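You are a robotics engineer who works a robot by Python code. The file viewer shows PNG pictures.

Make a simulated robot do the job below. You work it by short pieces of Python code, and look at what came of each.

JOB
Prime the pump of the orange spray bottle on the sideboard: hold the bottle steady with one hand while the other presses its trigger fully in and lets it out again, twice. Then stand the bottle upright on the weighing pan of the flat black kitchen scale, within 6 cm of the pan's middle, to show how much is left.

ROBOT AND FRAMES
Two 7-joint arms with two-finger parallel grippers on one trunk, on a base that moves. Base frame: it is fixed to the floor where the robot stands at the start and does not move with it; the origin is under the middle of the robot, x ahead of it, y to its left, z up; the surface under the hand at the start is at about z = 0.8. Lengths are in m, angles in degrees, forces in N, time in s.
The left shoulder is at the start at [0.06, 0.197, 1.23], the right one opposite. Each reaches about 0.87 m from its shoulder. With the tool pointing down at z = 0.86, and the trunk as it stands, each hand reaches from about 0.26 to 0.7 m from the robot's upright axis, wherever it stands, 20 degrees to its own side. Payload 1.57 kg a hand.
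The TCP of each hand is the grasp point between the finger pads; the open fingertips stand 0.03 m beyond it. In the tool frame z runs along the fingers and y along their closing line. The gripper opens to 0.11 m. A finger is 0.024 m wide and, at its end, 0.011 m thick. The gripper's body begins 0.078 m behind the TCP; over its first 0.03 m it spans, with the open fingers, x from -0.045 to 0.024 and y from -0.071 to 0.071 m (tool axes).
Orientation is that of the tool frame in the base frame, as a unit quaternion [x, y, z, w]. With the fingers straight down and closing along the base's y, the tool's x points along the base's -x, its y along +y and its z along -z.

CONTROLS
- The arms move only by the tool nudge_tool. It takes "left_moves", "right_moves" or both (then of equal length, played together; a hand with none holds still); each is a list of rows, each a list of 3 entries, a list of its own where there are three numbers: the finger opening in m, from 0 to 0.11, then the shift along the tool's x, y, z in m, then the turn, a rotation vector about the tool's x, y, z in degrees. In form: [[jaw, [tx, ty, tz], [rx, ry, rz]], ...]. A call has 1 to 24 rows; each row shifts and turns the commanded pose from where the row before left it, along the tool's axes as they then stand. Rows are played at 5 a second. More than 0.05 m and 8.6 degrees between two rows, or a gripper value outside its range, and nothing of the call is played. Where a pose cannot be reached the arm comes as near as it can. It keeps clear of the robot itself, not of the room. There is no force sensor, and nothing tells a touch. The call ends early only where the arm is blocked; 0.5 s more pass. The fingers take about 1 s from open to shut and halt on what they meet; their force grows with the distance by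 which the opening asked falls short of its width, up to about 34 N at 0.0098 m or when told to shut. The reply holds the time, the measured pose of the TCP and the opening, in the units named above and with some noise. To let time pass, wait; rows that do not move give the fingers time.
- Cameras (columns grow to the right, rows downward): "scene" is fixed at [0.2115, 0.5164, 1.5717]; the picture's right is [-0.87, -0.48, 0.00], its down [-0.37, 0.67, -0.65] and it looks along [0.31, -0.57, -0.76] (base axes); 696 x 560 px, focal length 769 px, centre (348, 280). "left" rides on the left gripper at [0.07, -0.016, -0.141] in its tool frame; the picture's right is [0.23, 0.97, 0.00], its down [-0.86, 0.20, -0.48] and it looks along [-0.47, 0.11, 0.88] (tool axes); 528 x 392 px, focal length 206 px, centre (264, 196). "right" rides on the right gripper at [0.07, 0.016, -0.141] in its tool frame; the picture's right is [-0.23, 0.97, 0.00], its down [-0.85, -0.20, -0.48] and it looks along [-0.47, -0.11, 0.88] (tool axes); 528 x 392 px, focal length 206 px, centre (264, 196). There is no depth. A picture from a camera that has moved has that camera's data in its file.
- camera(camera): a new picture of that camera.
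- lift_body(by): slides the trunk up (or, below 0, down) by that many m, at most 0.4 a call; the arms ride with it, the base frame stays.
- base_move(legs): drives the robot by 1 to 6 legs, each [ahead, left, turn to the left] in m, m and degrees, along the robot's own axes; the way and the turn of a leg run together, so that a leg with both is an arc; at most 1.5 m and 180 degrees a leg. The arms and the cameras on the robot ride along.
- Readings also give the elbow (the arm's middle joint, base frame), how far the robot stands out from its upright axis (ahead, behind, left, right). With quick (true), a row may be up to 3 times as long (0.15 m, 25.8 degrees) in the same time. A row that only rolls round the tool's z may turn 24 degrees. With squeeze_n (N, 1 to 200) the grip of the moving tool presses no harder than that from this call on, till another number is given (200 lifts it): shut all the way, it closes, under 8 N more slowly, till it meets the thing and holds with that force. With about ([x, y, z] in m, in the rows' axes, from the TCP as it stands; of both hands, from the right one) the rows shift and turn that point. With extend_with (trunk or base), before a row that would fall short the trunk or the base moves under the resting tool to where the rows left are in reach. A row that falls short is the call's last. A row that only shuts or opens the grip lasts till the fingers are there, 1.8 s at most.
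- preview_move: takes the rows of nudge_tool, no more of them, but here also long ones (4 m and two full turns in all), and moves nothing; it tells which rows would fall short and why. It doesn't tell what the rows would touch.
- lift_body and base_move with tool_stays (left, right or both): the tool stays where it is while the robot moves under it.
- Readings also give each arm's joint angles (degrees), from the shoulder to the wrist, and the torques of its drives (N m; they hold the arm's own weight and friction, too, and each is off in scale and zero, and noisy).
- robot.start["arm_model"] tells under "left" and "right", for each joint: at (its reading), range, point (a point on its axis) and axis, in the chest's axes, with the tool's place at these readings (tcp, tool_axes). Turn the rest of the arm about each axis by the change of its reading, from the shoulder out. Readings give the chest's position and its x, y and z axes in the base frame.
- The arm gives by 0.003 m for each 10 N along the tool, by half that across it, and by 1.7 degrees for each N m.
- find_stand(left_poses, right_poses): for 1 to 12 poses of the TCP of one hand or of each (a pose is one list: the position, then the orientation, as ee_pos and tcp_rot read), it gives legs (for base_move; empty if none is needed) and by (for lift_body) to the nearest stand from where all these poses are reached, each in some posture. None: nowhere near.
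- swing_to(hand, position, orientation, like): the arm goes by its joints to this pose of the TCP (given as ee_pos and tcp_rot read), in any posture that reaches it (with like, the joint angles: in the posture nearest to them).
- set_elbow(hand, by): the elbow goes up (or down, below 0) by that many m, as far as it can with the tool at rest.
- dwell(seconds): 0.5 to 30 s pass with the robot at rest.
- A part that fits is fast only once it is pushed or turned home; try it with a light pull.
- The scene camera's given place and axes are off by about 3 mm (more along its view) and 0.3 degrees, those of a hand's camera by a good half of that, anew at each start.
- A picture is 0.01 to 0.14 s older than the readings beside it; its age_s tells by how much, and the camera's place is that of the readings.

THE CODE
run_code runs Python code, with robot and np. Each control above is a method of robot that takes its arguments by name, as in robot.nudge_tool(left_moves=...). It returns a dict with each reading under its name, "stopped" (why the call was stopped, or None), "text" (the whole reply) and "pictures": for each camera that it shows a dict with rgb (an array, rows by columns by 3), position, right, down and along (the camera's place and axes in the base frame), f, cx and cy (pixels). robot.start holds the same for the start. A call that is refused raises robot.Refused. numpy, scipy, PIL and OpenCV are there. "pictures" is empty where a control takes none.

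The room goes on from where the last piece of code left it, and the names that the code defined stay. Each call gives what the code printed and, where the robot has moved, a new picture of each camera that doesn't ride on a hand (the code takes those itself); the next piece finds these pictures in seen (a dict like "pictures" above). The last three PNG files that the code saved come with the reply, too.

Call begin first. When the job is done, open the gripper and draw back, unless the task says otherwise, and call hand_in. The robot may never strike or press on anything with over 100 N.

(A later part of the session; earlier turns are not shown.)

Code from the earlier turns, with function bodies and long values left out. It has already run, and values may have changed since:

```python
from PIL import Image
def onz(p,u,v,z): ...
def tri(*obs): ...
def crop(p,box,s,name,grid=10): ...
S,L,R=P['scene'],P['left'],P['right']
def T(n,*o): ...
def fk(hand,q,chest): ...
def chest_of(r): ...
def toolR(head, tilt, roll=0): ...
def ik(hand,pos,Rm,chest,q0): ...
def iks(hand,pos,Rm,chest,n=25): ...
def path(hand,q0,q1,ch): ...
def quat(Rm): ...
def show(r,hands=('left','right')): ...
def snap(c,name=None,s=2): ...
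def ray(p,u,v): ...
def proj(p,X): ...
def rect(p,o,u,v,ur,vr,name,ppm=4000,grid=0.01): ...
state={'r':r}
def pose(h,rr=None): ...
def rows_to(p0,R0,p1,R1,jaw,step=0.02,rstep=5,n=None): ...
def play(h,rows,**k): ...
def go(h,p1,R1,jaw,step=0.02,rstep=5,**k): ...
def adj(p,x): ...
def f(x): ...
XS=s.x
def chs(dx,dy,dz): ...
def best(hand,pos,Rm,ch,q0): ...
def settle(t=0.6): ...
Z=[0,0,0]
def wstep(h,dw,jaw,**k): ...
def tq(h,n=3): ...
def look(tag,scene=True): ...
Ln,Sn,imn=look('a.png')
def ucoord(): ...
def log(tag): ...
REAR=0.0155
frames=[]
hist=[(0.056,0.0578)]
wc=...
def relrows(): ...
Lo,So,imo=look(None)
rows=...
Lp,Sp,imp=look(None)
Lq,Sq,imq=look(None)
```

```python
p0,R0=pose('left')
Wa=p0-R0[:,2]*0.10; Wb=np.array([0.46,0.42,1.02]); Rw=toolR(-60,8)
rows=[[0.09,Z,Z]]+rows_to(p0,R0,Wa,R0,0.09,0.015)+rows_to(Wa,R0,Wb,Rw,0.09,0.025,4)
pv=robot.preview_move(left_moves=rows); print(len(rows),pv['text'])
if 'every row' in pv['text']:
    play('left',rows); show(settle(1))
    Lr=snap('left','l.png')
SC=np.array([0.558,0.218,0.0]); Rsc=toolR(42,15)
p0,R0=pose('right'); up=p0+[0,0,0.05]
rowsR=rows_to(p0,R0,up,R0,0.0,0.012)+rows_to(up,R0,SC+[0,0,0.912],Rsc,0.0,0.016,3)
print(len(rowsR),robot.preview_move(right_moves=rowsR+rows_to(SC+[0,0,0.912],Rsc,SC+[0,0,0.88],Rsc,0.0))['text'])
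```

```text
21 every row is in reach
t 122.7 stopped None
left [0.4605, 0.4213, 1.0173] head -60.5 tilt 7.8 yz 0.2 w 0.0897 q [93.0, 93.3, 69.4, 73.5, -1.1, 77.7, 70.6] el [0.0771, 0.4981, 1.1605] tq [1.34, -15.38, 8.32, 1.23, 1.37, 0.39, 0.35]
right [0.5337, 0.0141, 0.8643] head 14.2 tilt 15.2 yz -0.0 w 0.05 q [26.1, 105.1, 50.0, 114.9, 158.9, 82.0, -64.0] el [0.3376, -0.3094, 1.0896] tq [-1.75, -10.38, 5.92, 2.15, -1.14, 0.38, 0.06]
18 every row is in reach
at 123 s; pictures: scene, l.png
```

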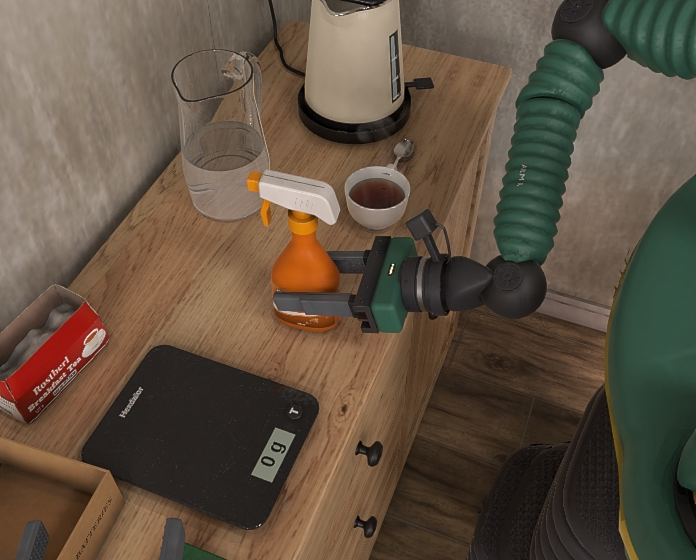

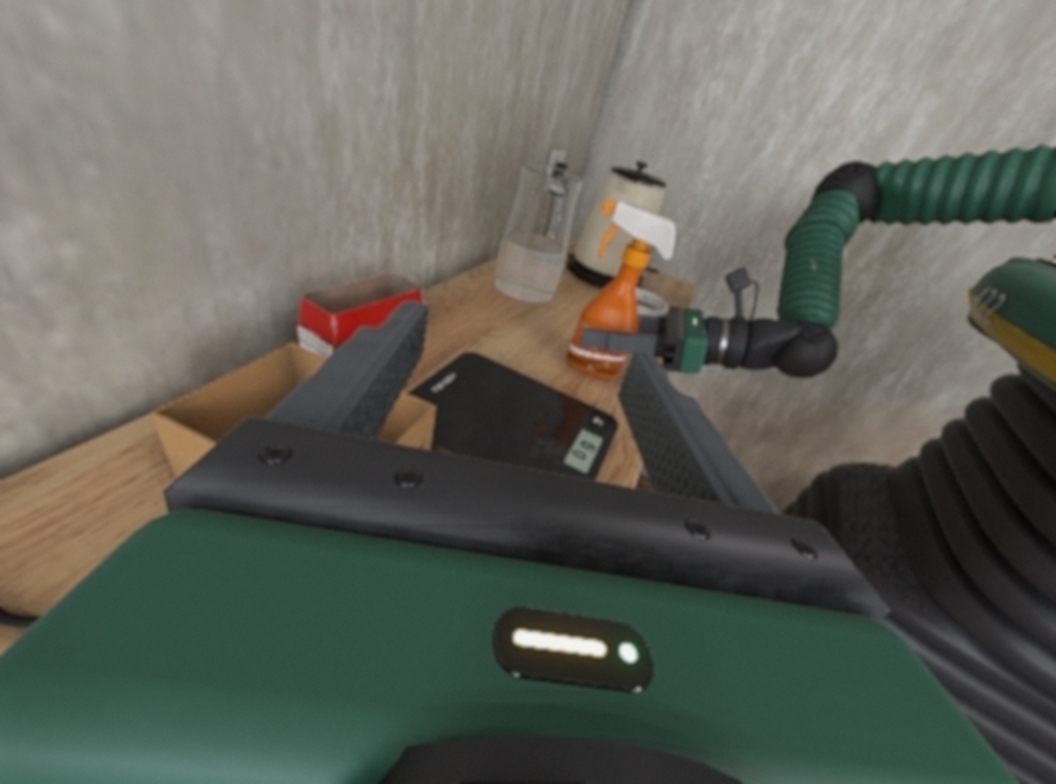

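```python
play('right',rowsR); show(settle(0.7),['right'])
go('right',SC+[0,0,0.890],Rsc,0.0,step=0.007); show(settle(0.7),['right'])
Ls=snap('left','l.png'); Rs_=snap('right','r.png')
```

```text
t 127.5 stopped None
right [0.5596, 0.2182, 0.91] head 41.8 tilt 15.0 yz 0.0 w 0.05 q [8.5, 101.0, 63.1, 95.5, 163.0, 49.0, -69.3] el [0.3629, -0.2191, 1.117] tq [-1.16, -15.97, 9.58, 0.62, -1.69, 0.78, -0.01]
t 129.8 stopped None
right [0.5583, 0.2173, 0.8921] head 41.8 tilt 14.9 yz 0.1 w 0.05 q [8.1, 104.3, 62.8, 93.0, 159.8, 48.4, -68.8] el [0.3576, -0.2164, 1.1] tq [-1.5, -15.95, 9.45, 0.94, -1.73, 0.85, 0.13]
at 130 s; pictures: scene, l.png, r.png
```

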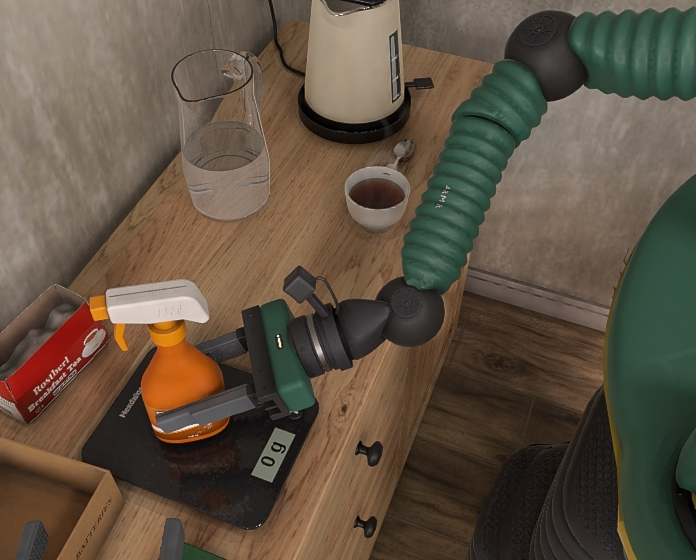

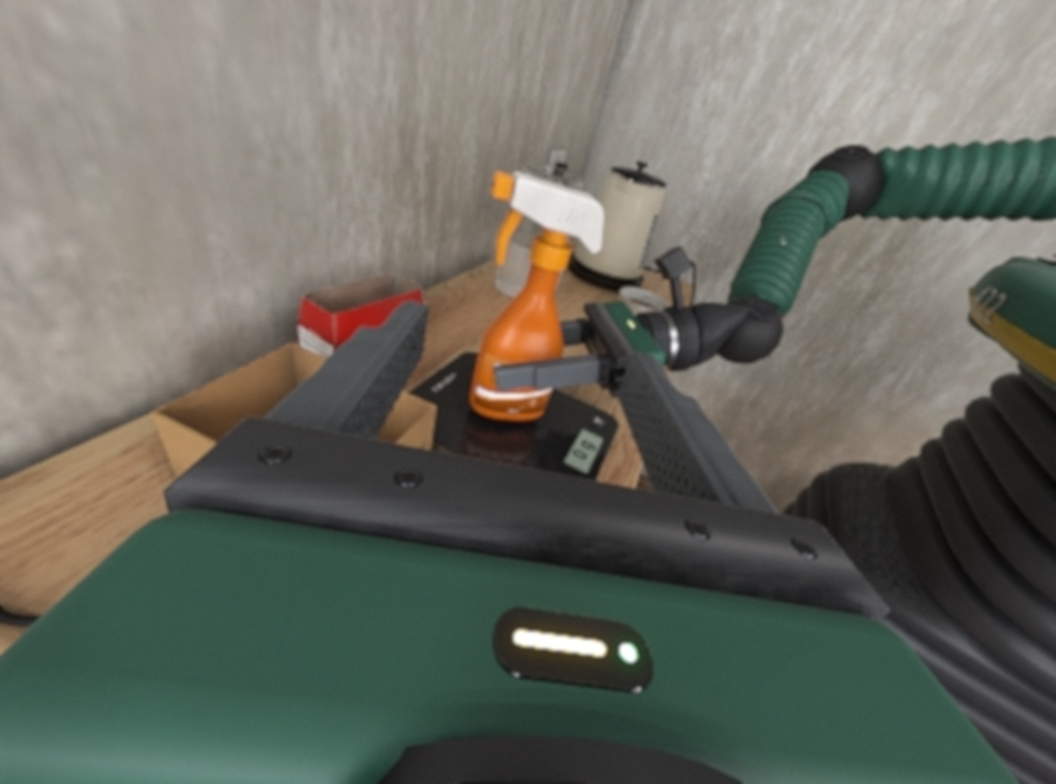

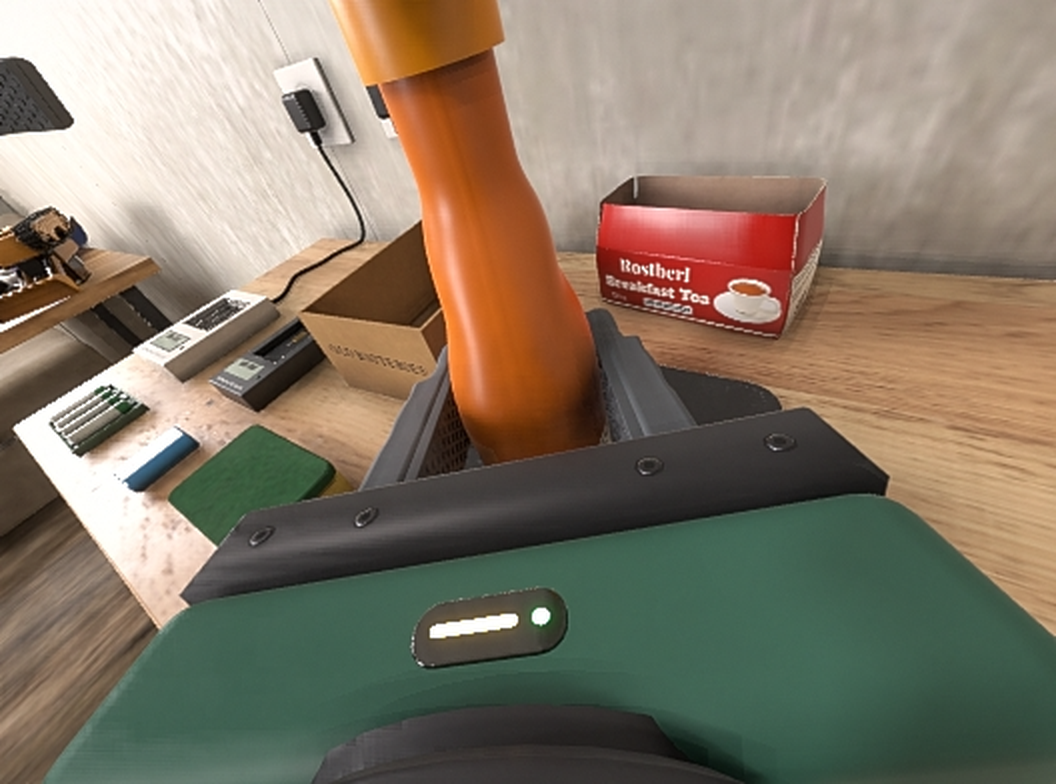

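```python
t0,p_=tq('right',2); print(t0,p_)
for dz in [0.004,0.002,0.0015,0.0015,0.0015,0.0015,0.0015,0.001,0.001,0.001]:
    wstep('right',[0,0,-dz],0.0); t,p_=tq('right',1); print(dz,p_,t-t0)
    if t[4]>t0[4]+0.45 and t[1]>t0[1]+0.8: break
```

```text
[ -1.535 -15.85    9.71    1.065  -1.68    0.835   0.045] [0.5583 0.2172 0.8921]
0.004 [0.5576 0.2188 0.8886] [-0.125  0.21  -0.34   0.205 -0.01   0.035  0.045]
0.002 [0.5591 0.2172 0.8863] [ 0.055  0.42  -0.42   0.055  0.04   0.005 -0.025]
0.0015 [0.5575 0.2186 0.8854] [ 0.375 -0.08  -0.36  -0.015  0.07   0.055 -0.025]
0.0015 [0.5603 0.2178 0.883 ] [-0.445 -0.12  -0.44  -0.235  0.09   0.045 -0.035]
0.0015 [0.5583 0.218  0.8825] [ 0.055  1.27  -1.72  -0.275  0.5   -0.205  0.005]
at 136 s; pictures: scene
```

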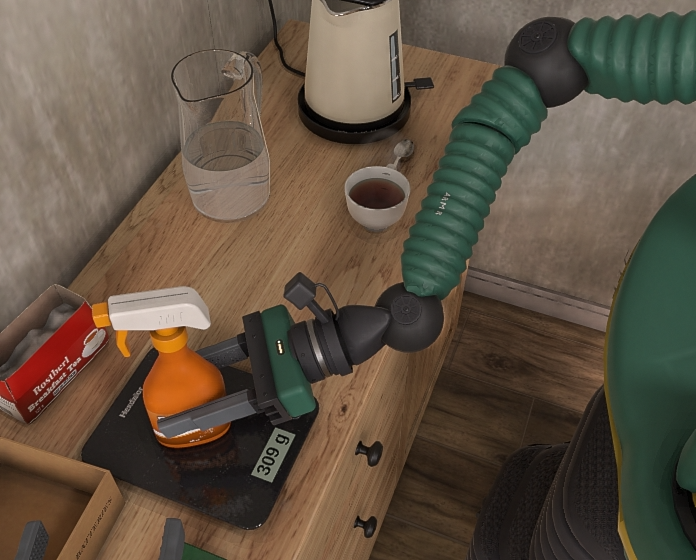

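```python
play('right',[[0.044,Z,Z],[0.048,Z,Z],[0.052,Z,Z],[0.056,Z,Z],[0.062,Z,Z],[0.075,Z,Z],[0.09,Z,Z],[0.10,Z,Z]]); show(settle(1.5),['right'])
Rt=snap('right','r.png')
```

```text
t 139.8 stopped None
right [0.5576, 0.2179, 0.8818] head 41.7 tilt 14.7 yz 0.2 w 0.0994 q [7.6, 105.5, 62.2, 91.5, 158.0, 48.2, -67.7] el [0.3579, -0.2153, 1.0908] tq [-1.42, -13.05, 7.31, 0.49, -0.74, 0.43, 0.02]
at 140 s; pictures: scene, r.png
```

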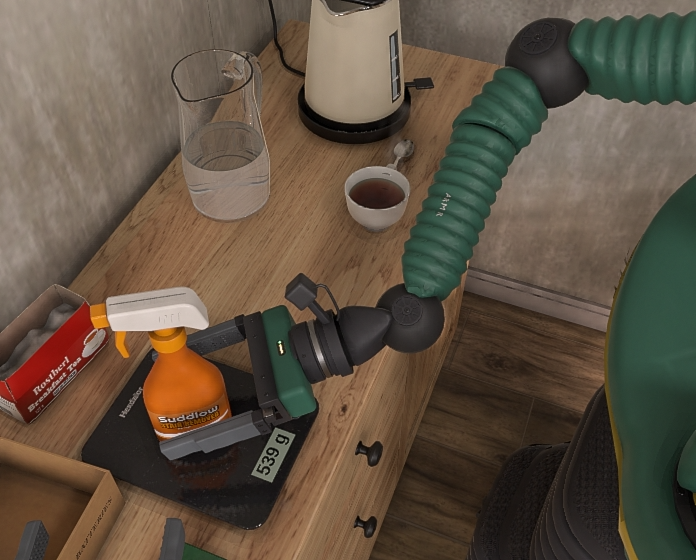

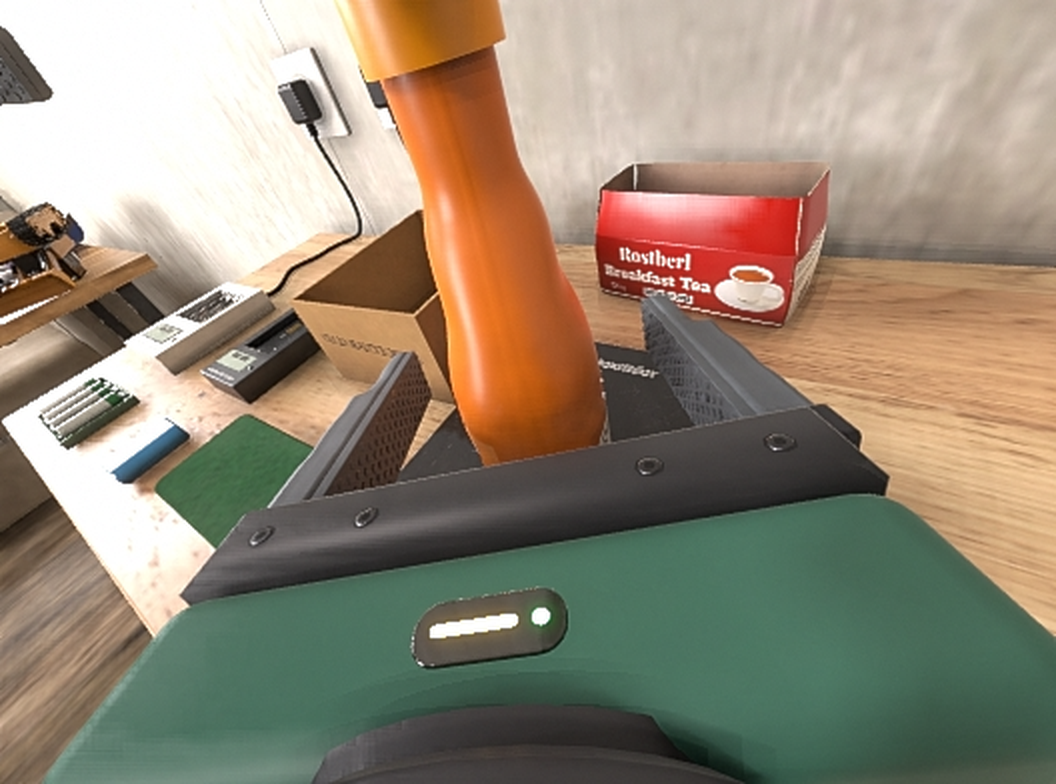

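```python
p0,R0=pose('right')
Wa=p0-R0[:,2]*0.11; Wb=np.array([0.44,0.03,0.96]); Rw=toolR(55,17)
rows=rows_to(p0,R0,Wa,R0,0.10,0.012)+rows_to(Wa,R0,Wb,Rw,0.10,0.018,3)
pv=robot.preview_move(right_moves=rows); print(len(rows),pv['text'])
if 'every row' in pv['text']:
    play('right',rows); show(settle(4))
Ru=snap('right','r.png'); Su=adj(snap('scene'),XS); Lu=snap('left','l.png')
crop(Su,(70,270,330,540),4,'a.png',grid=20)
```

```text
18 every row is in reach
t 148.5 stopped None
left [0.4604, 0.4213, 1.0174] head -60.3 tilt 7.7 yz 0.3 w 0.0897 q [93.2, 94.0, 70.5, 73.4, -2.2, 77.8, 71.5] el [0.0765, 0.4977, 1.154] tq [1.06, -15.27, 8.34, 1.34, 1.28, 0.47, 0.35]
right [0.4422, 0.0293, 0.9596] head 55.4 tilt 17.0 yz -0.1 w 0.0994 q [50.0, 85.1, 52.6, 136.2, 142.6, 34.8, -63.6] el [0.2845, -0.428, 1.1943] tq [-1.74, -9.46, 5.48, 2.2, -0.53, 0.46, 0.0]
at 149 s; pictures: scene, r.png, l.png, a.png
```

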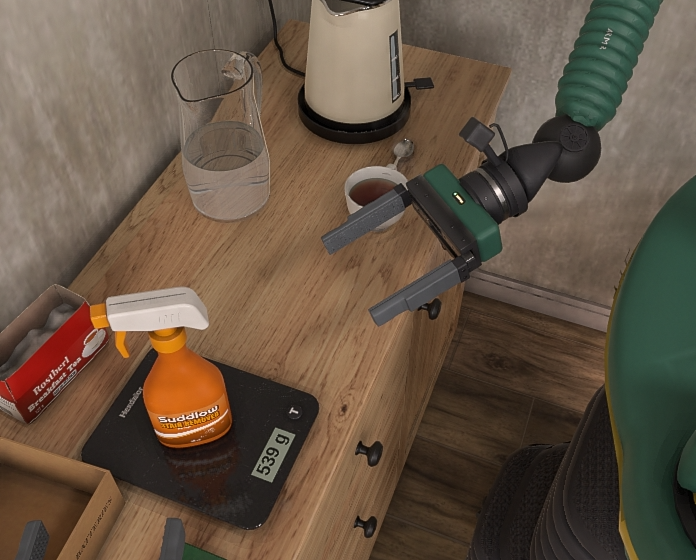

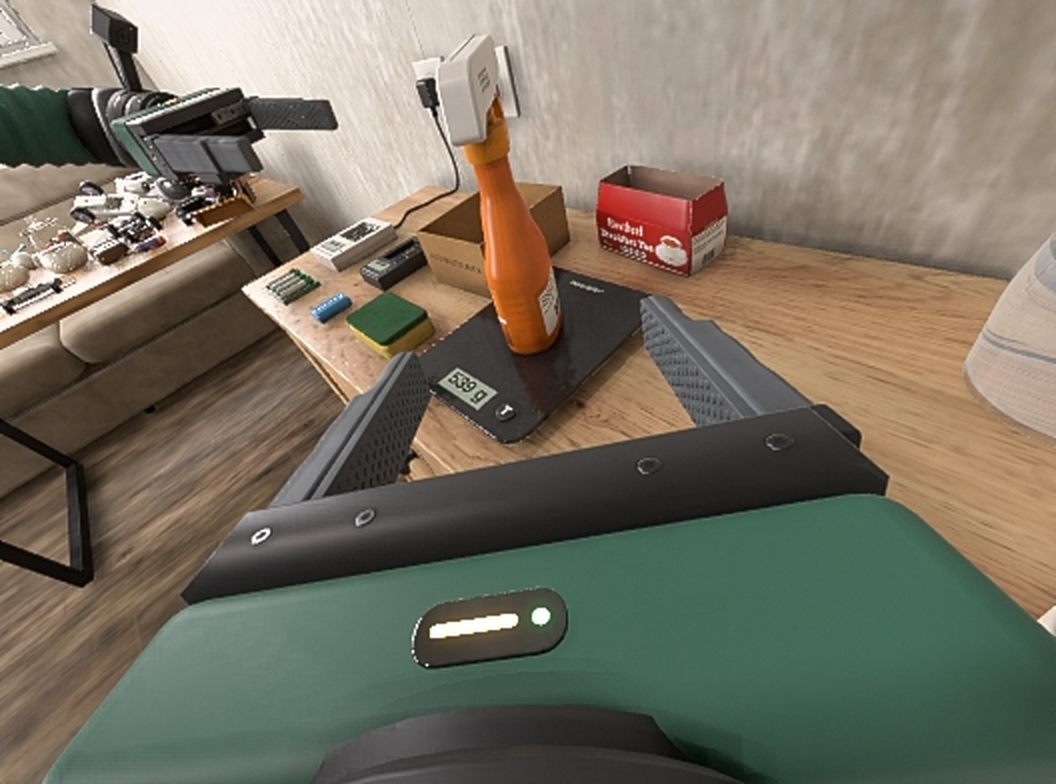

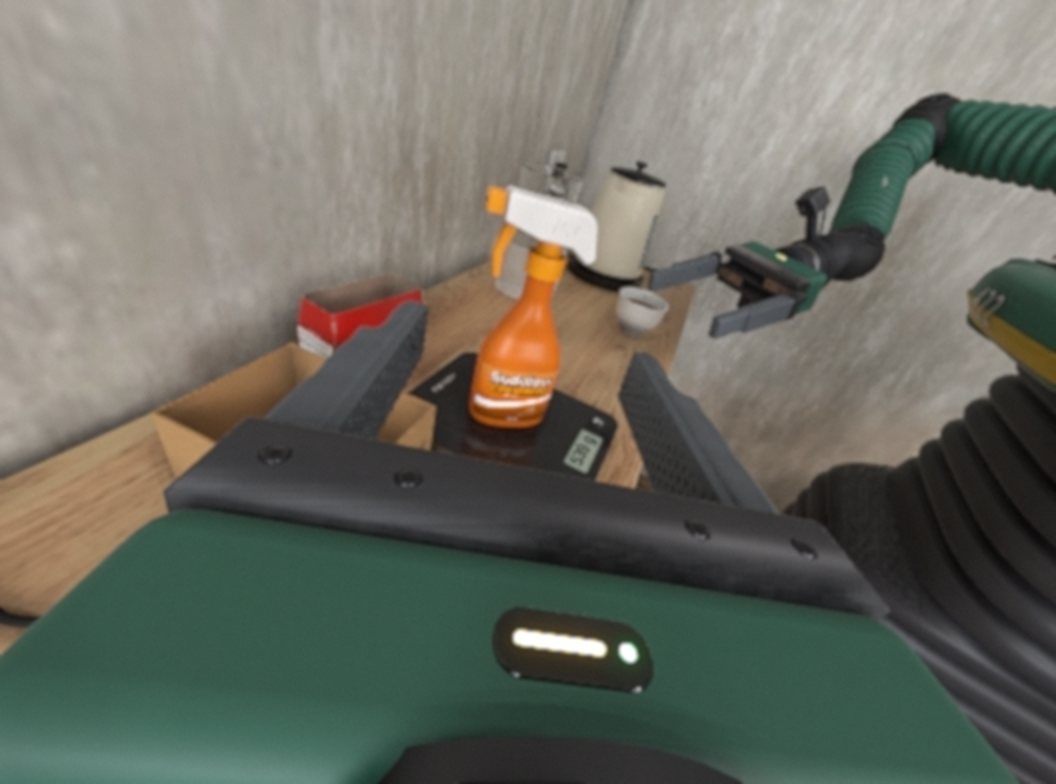

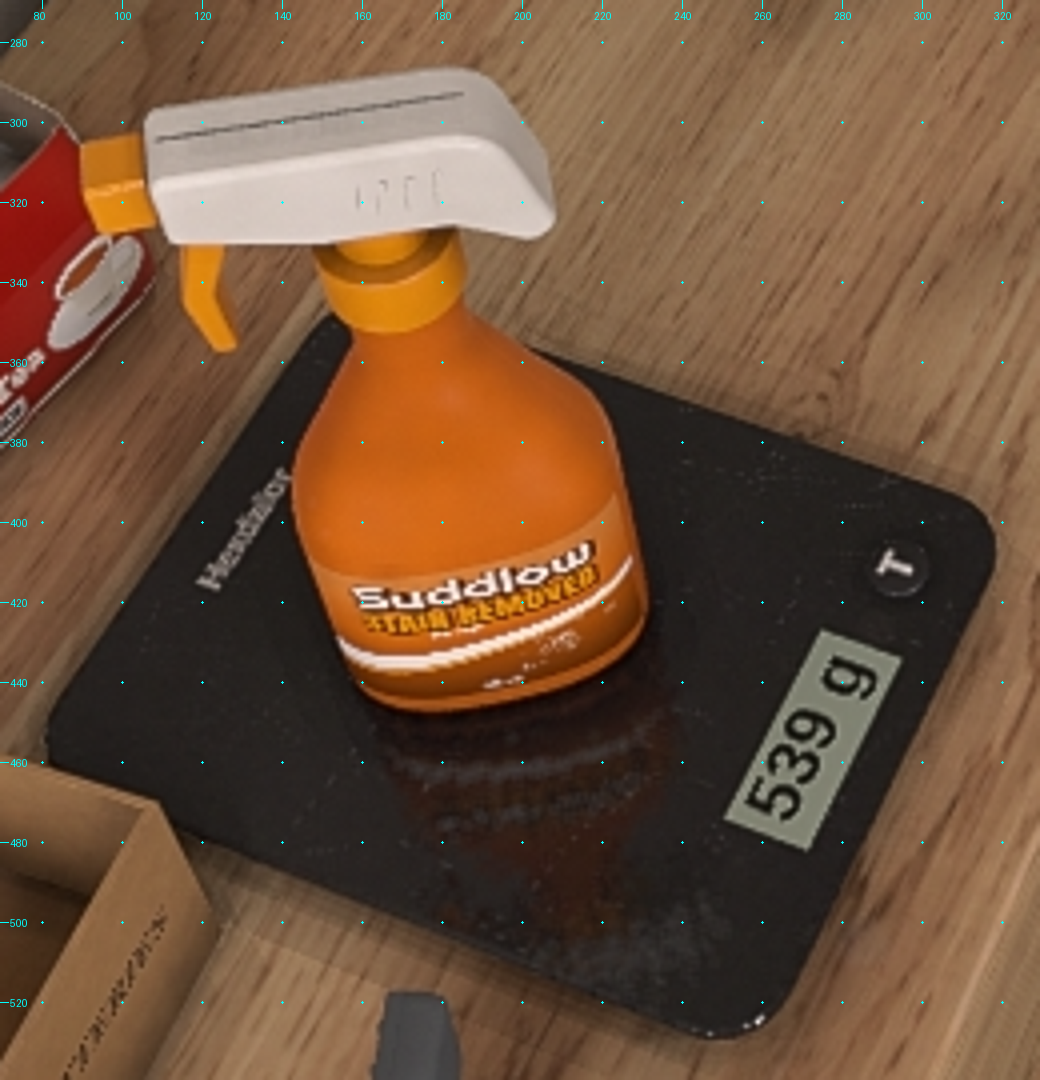

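```python
a_,b_=onz(Su,108.5,304.5,1.0248+0.018),onz(Su,185,292.7,1.0221+0.018)
d=(a_-b_)[:2]; axp=b_[:2]+d/np.linalg.norm(d)*0.022
print('bottle axis',axp,'offset from scale middle',np.linalg.norm(axp-[0.549,0.2165]))
Image.fromarray(((Su['rgb'].astype(int)+S['rgb'])//2).astype(np.uint8)).resize((1044,840),Image.LANCZOS).save('a.png')
```

```text
bottle axis [0.5586 0.2167] offset from scale middle 0.009586008063254072
at 149 s; pictures: a.png
```

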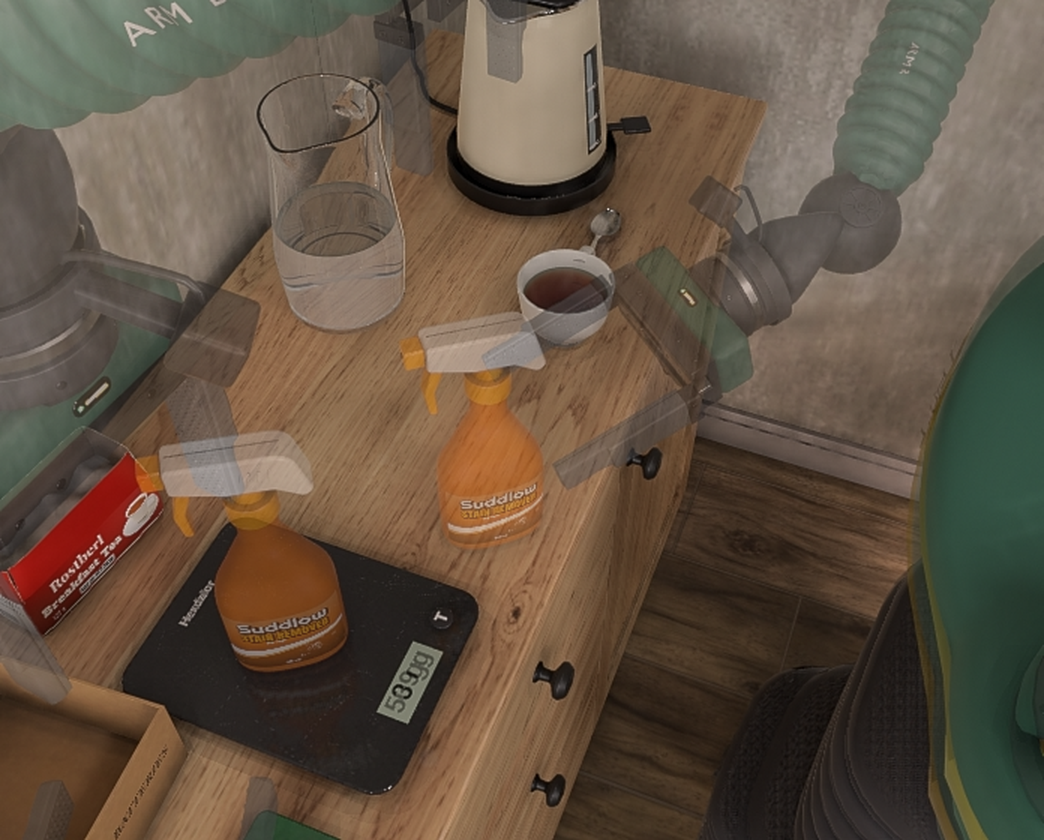

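Request:
hand_in()

```text
Handed in.
```

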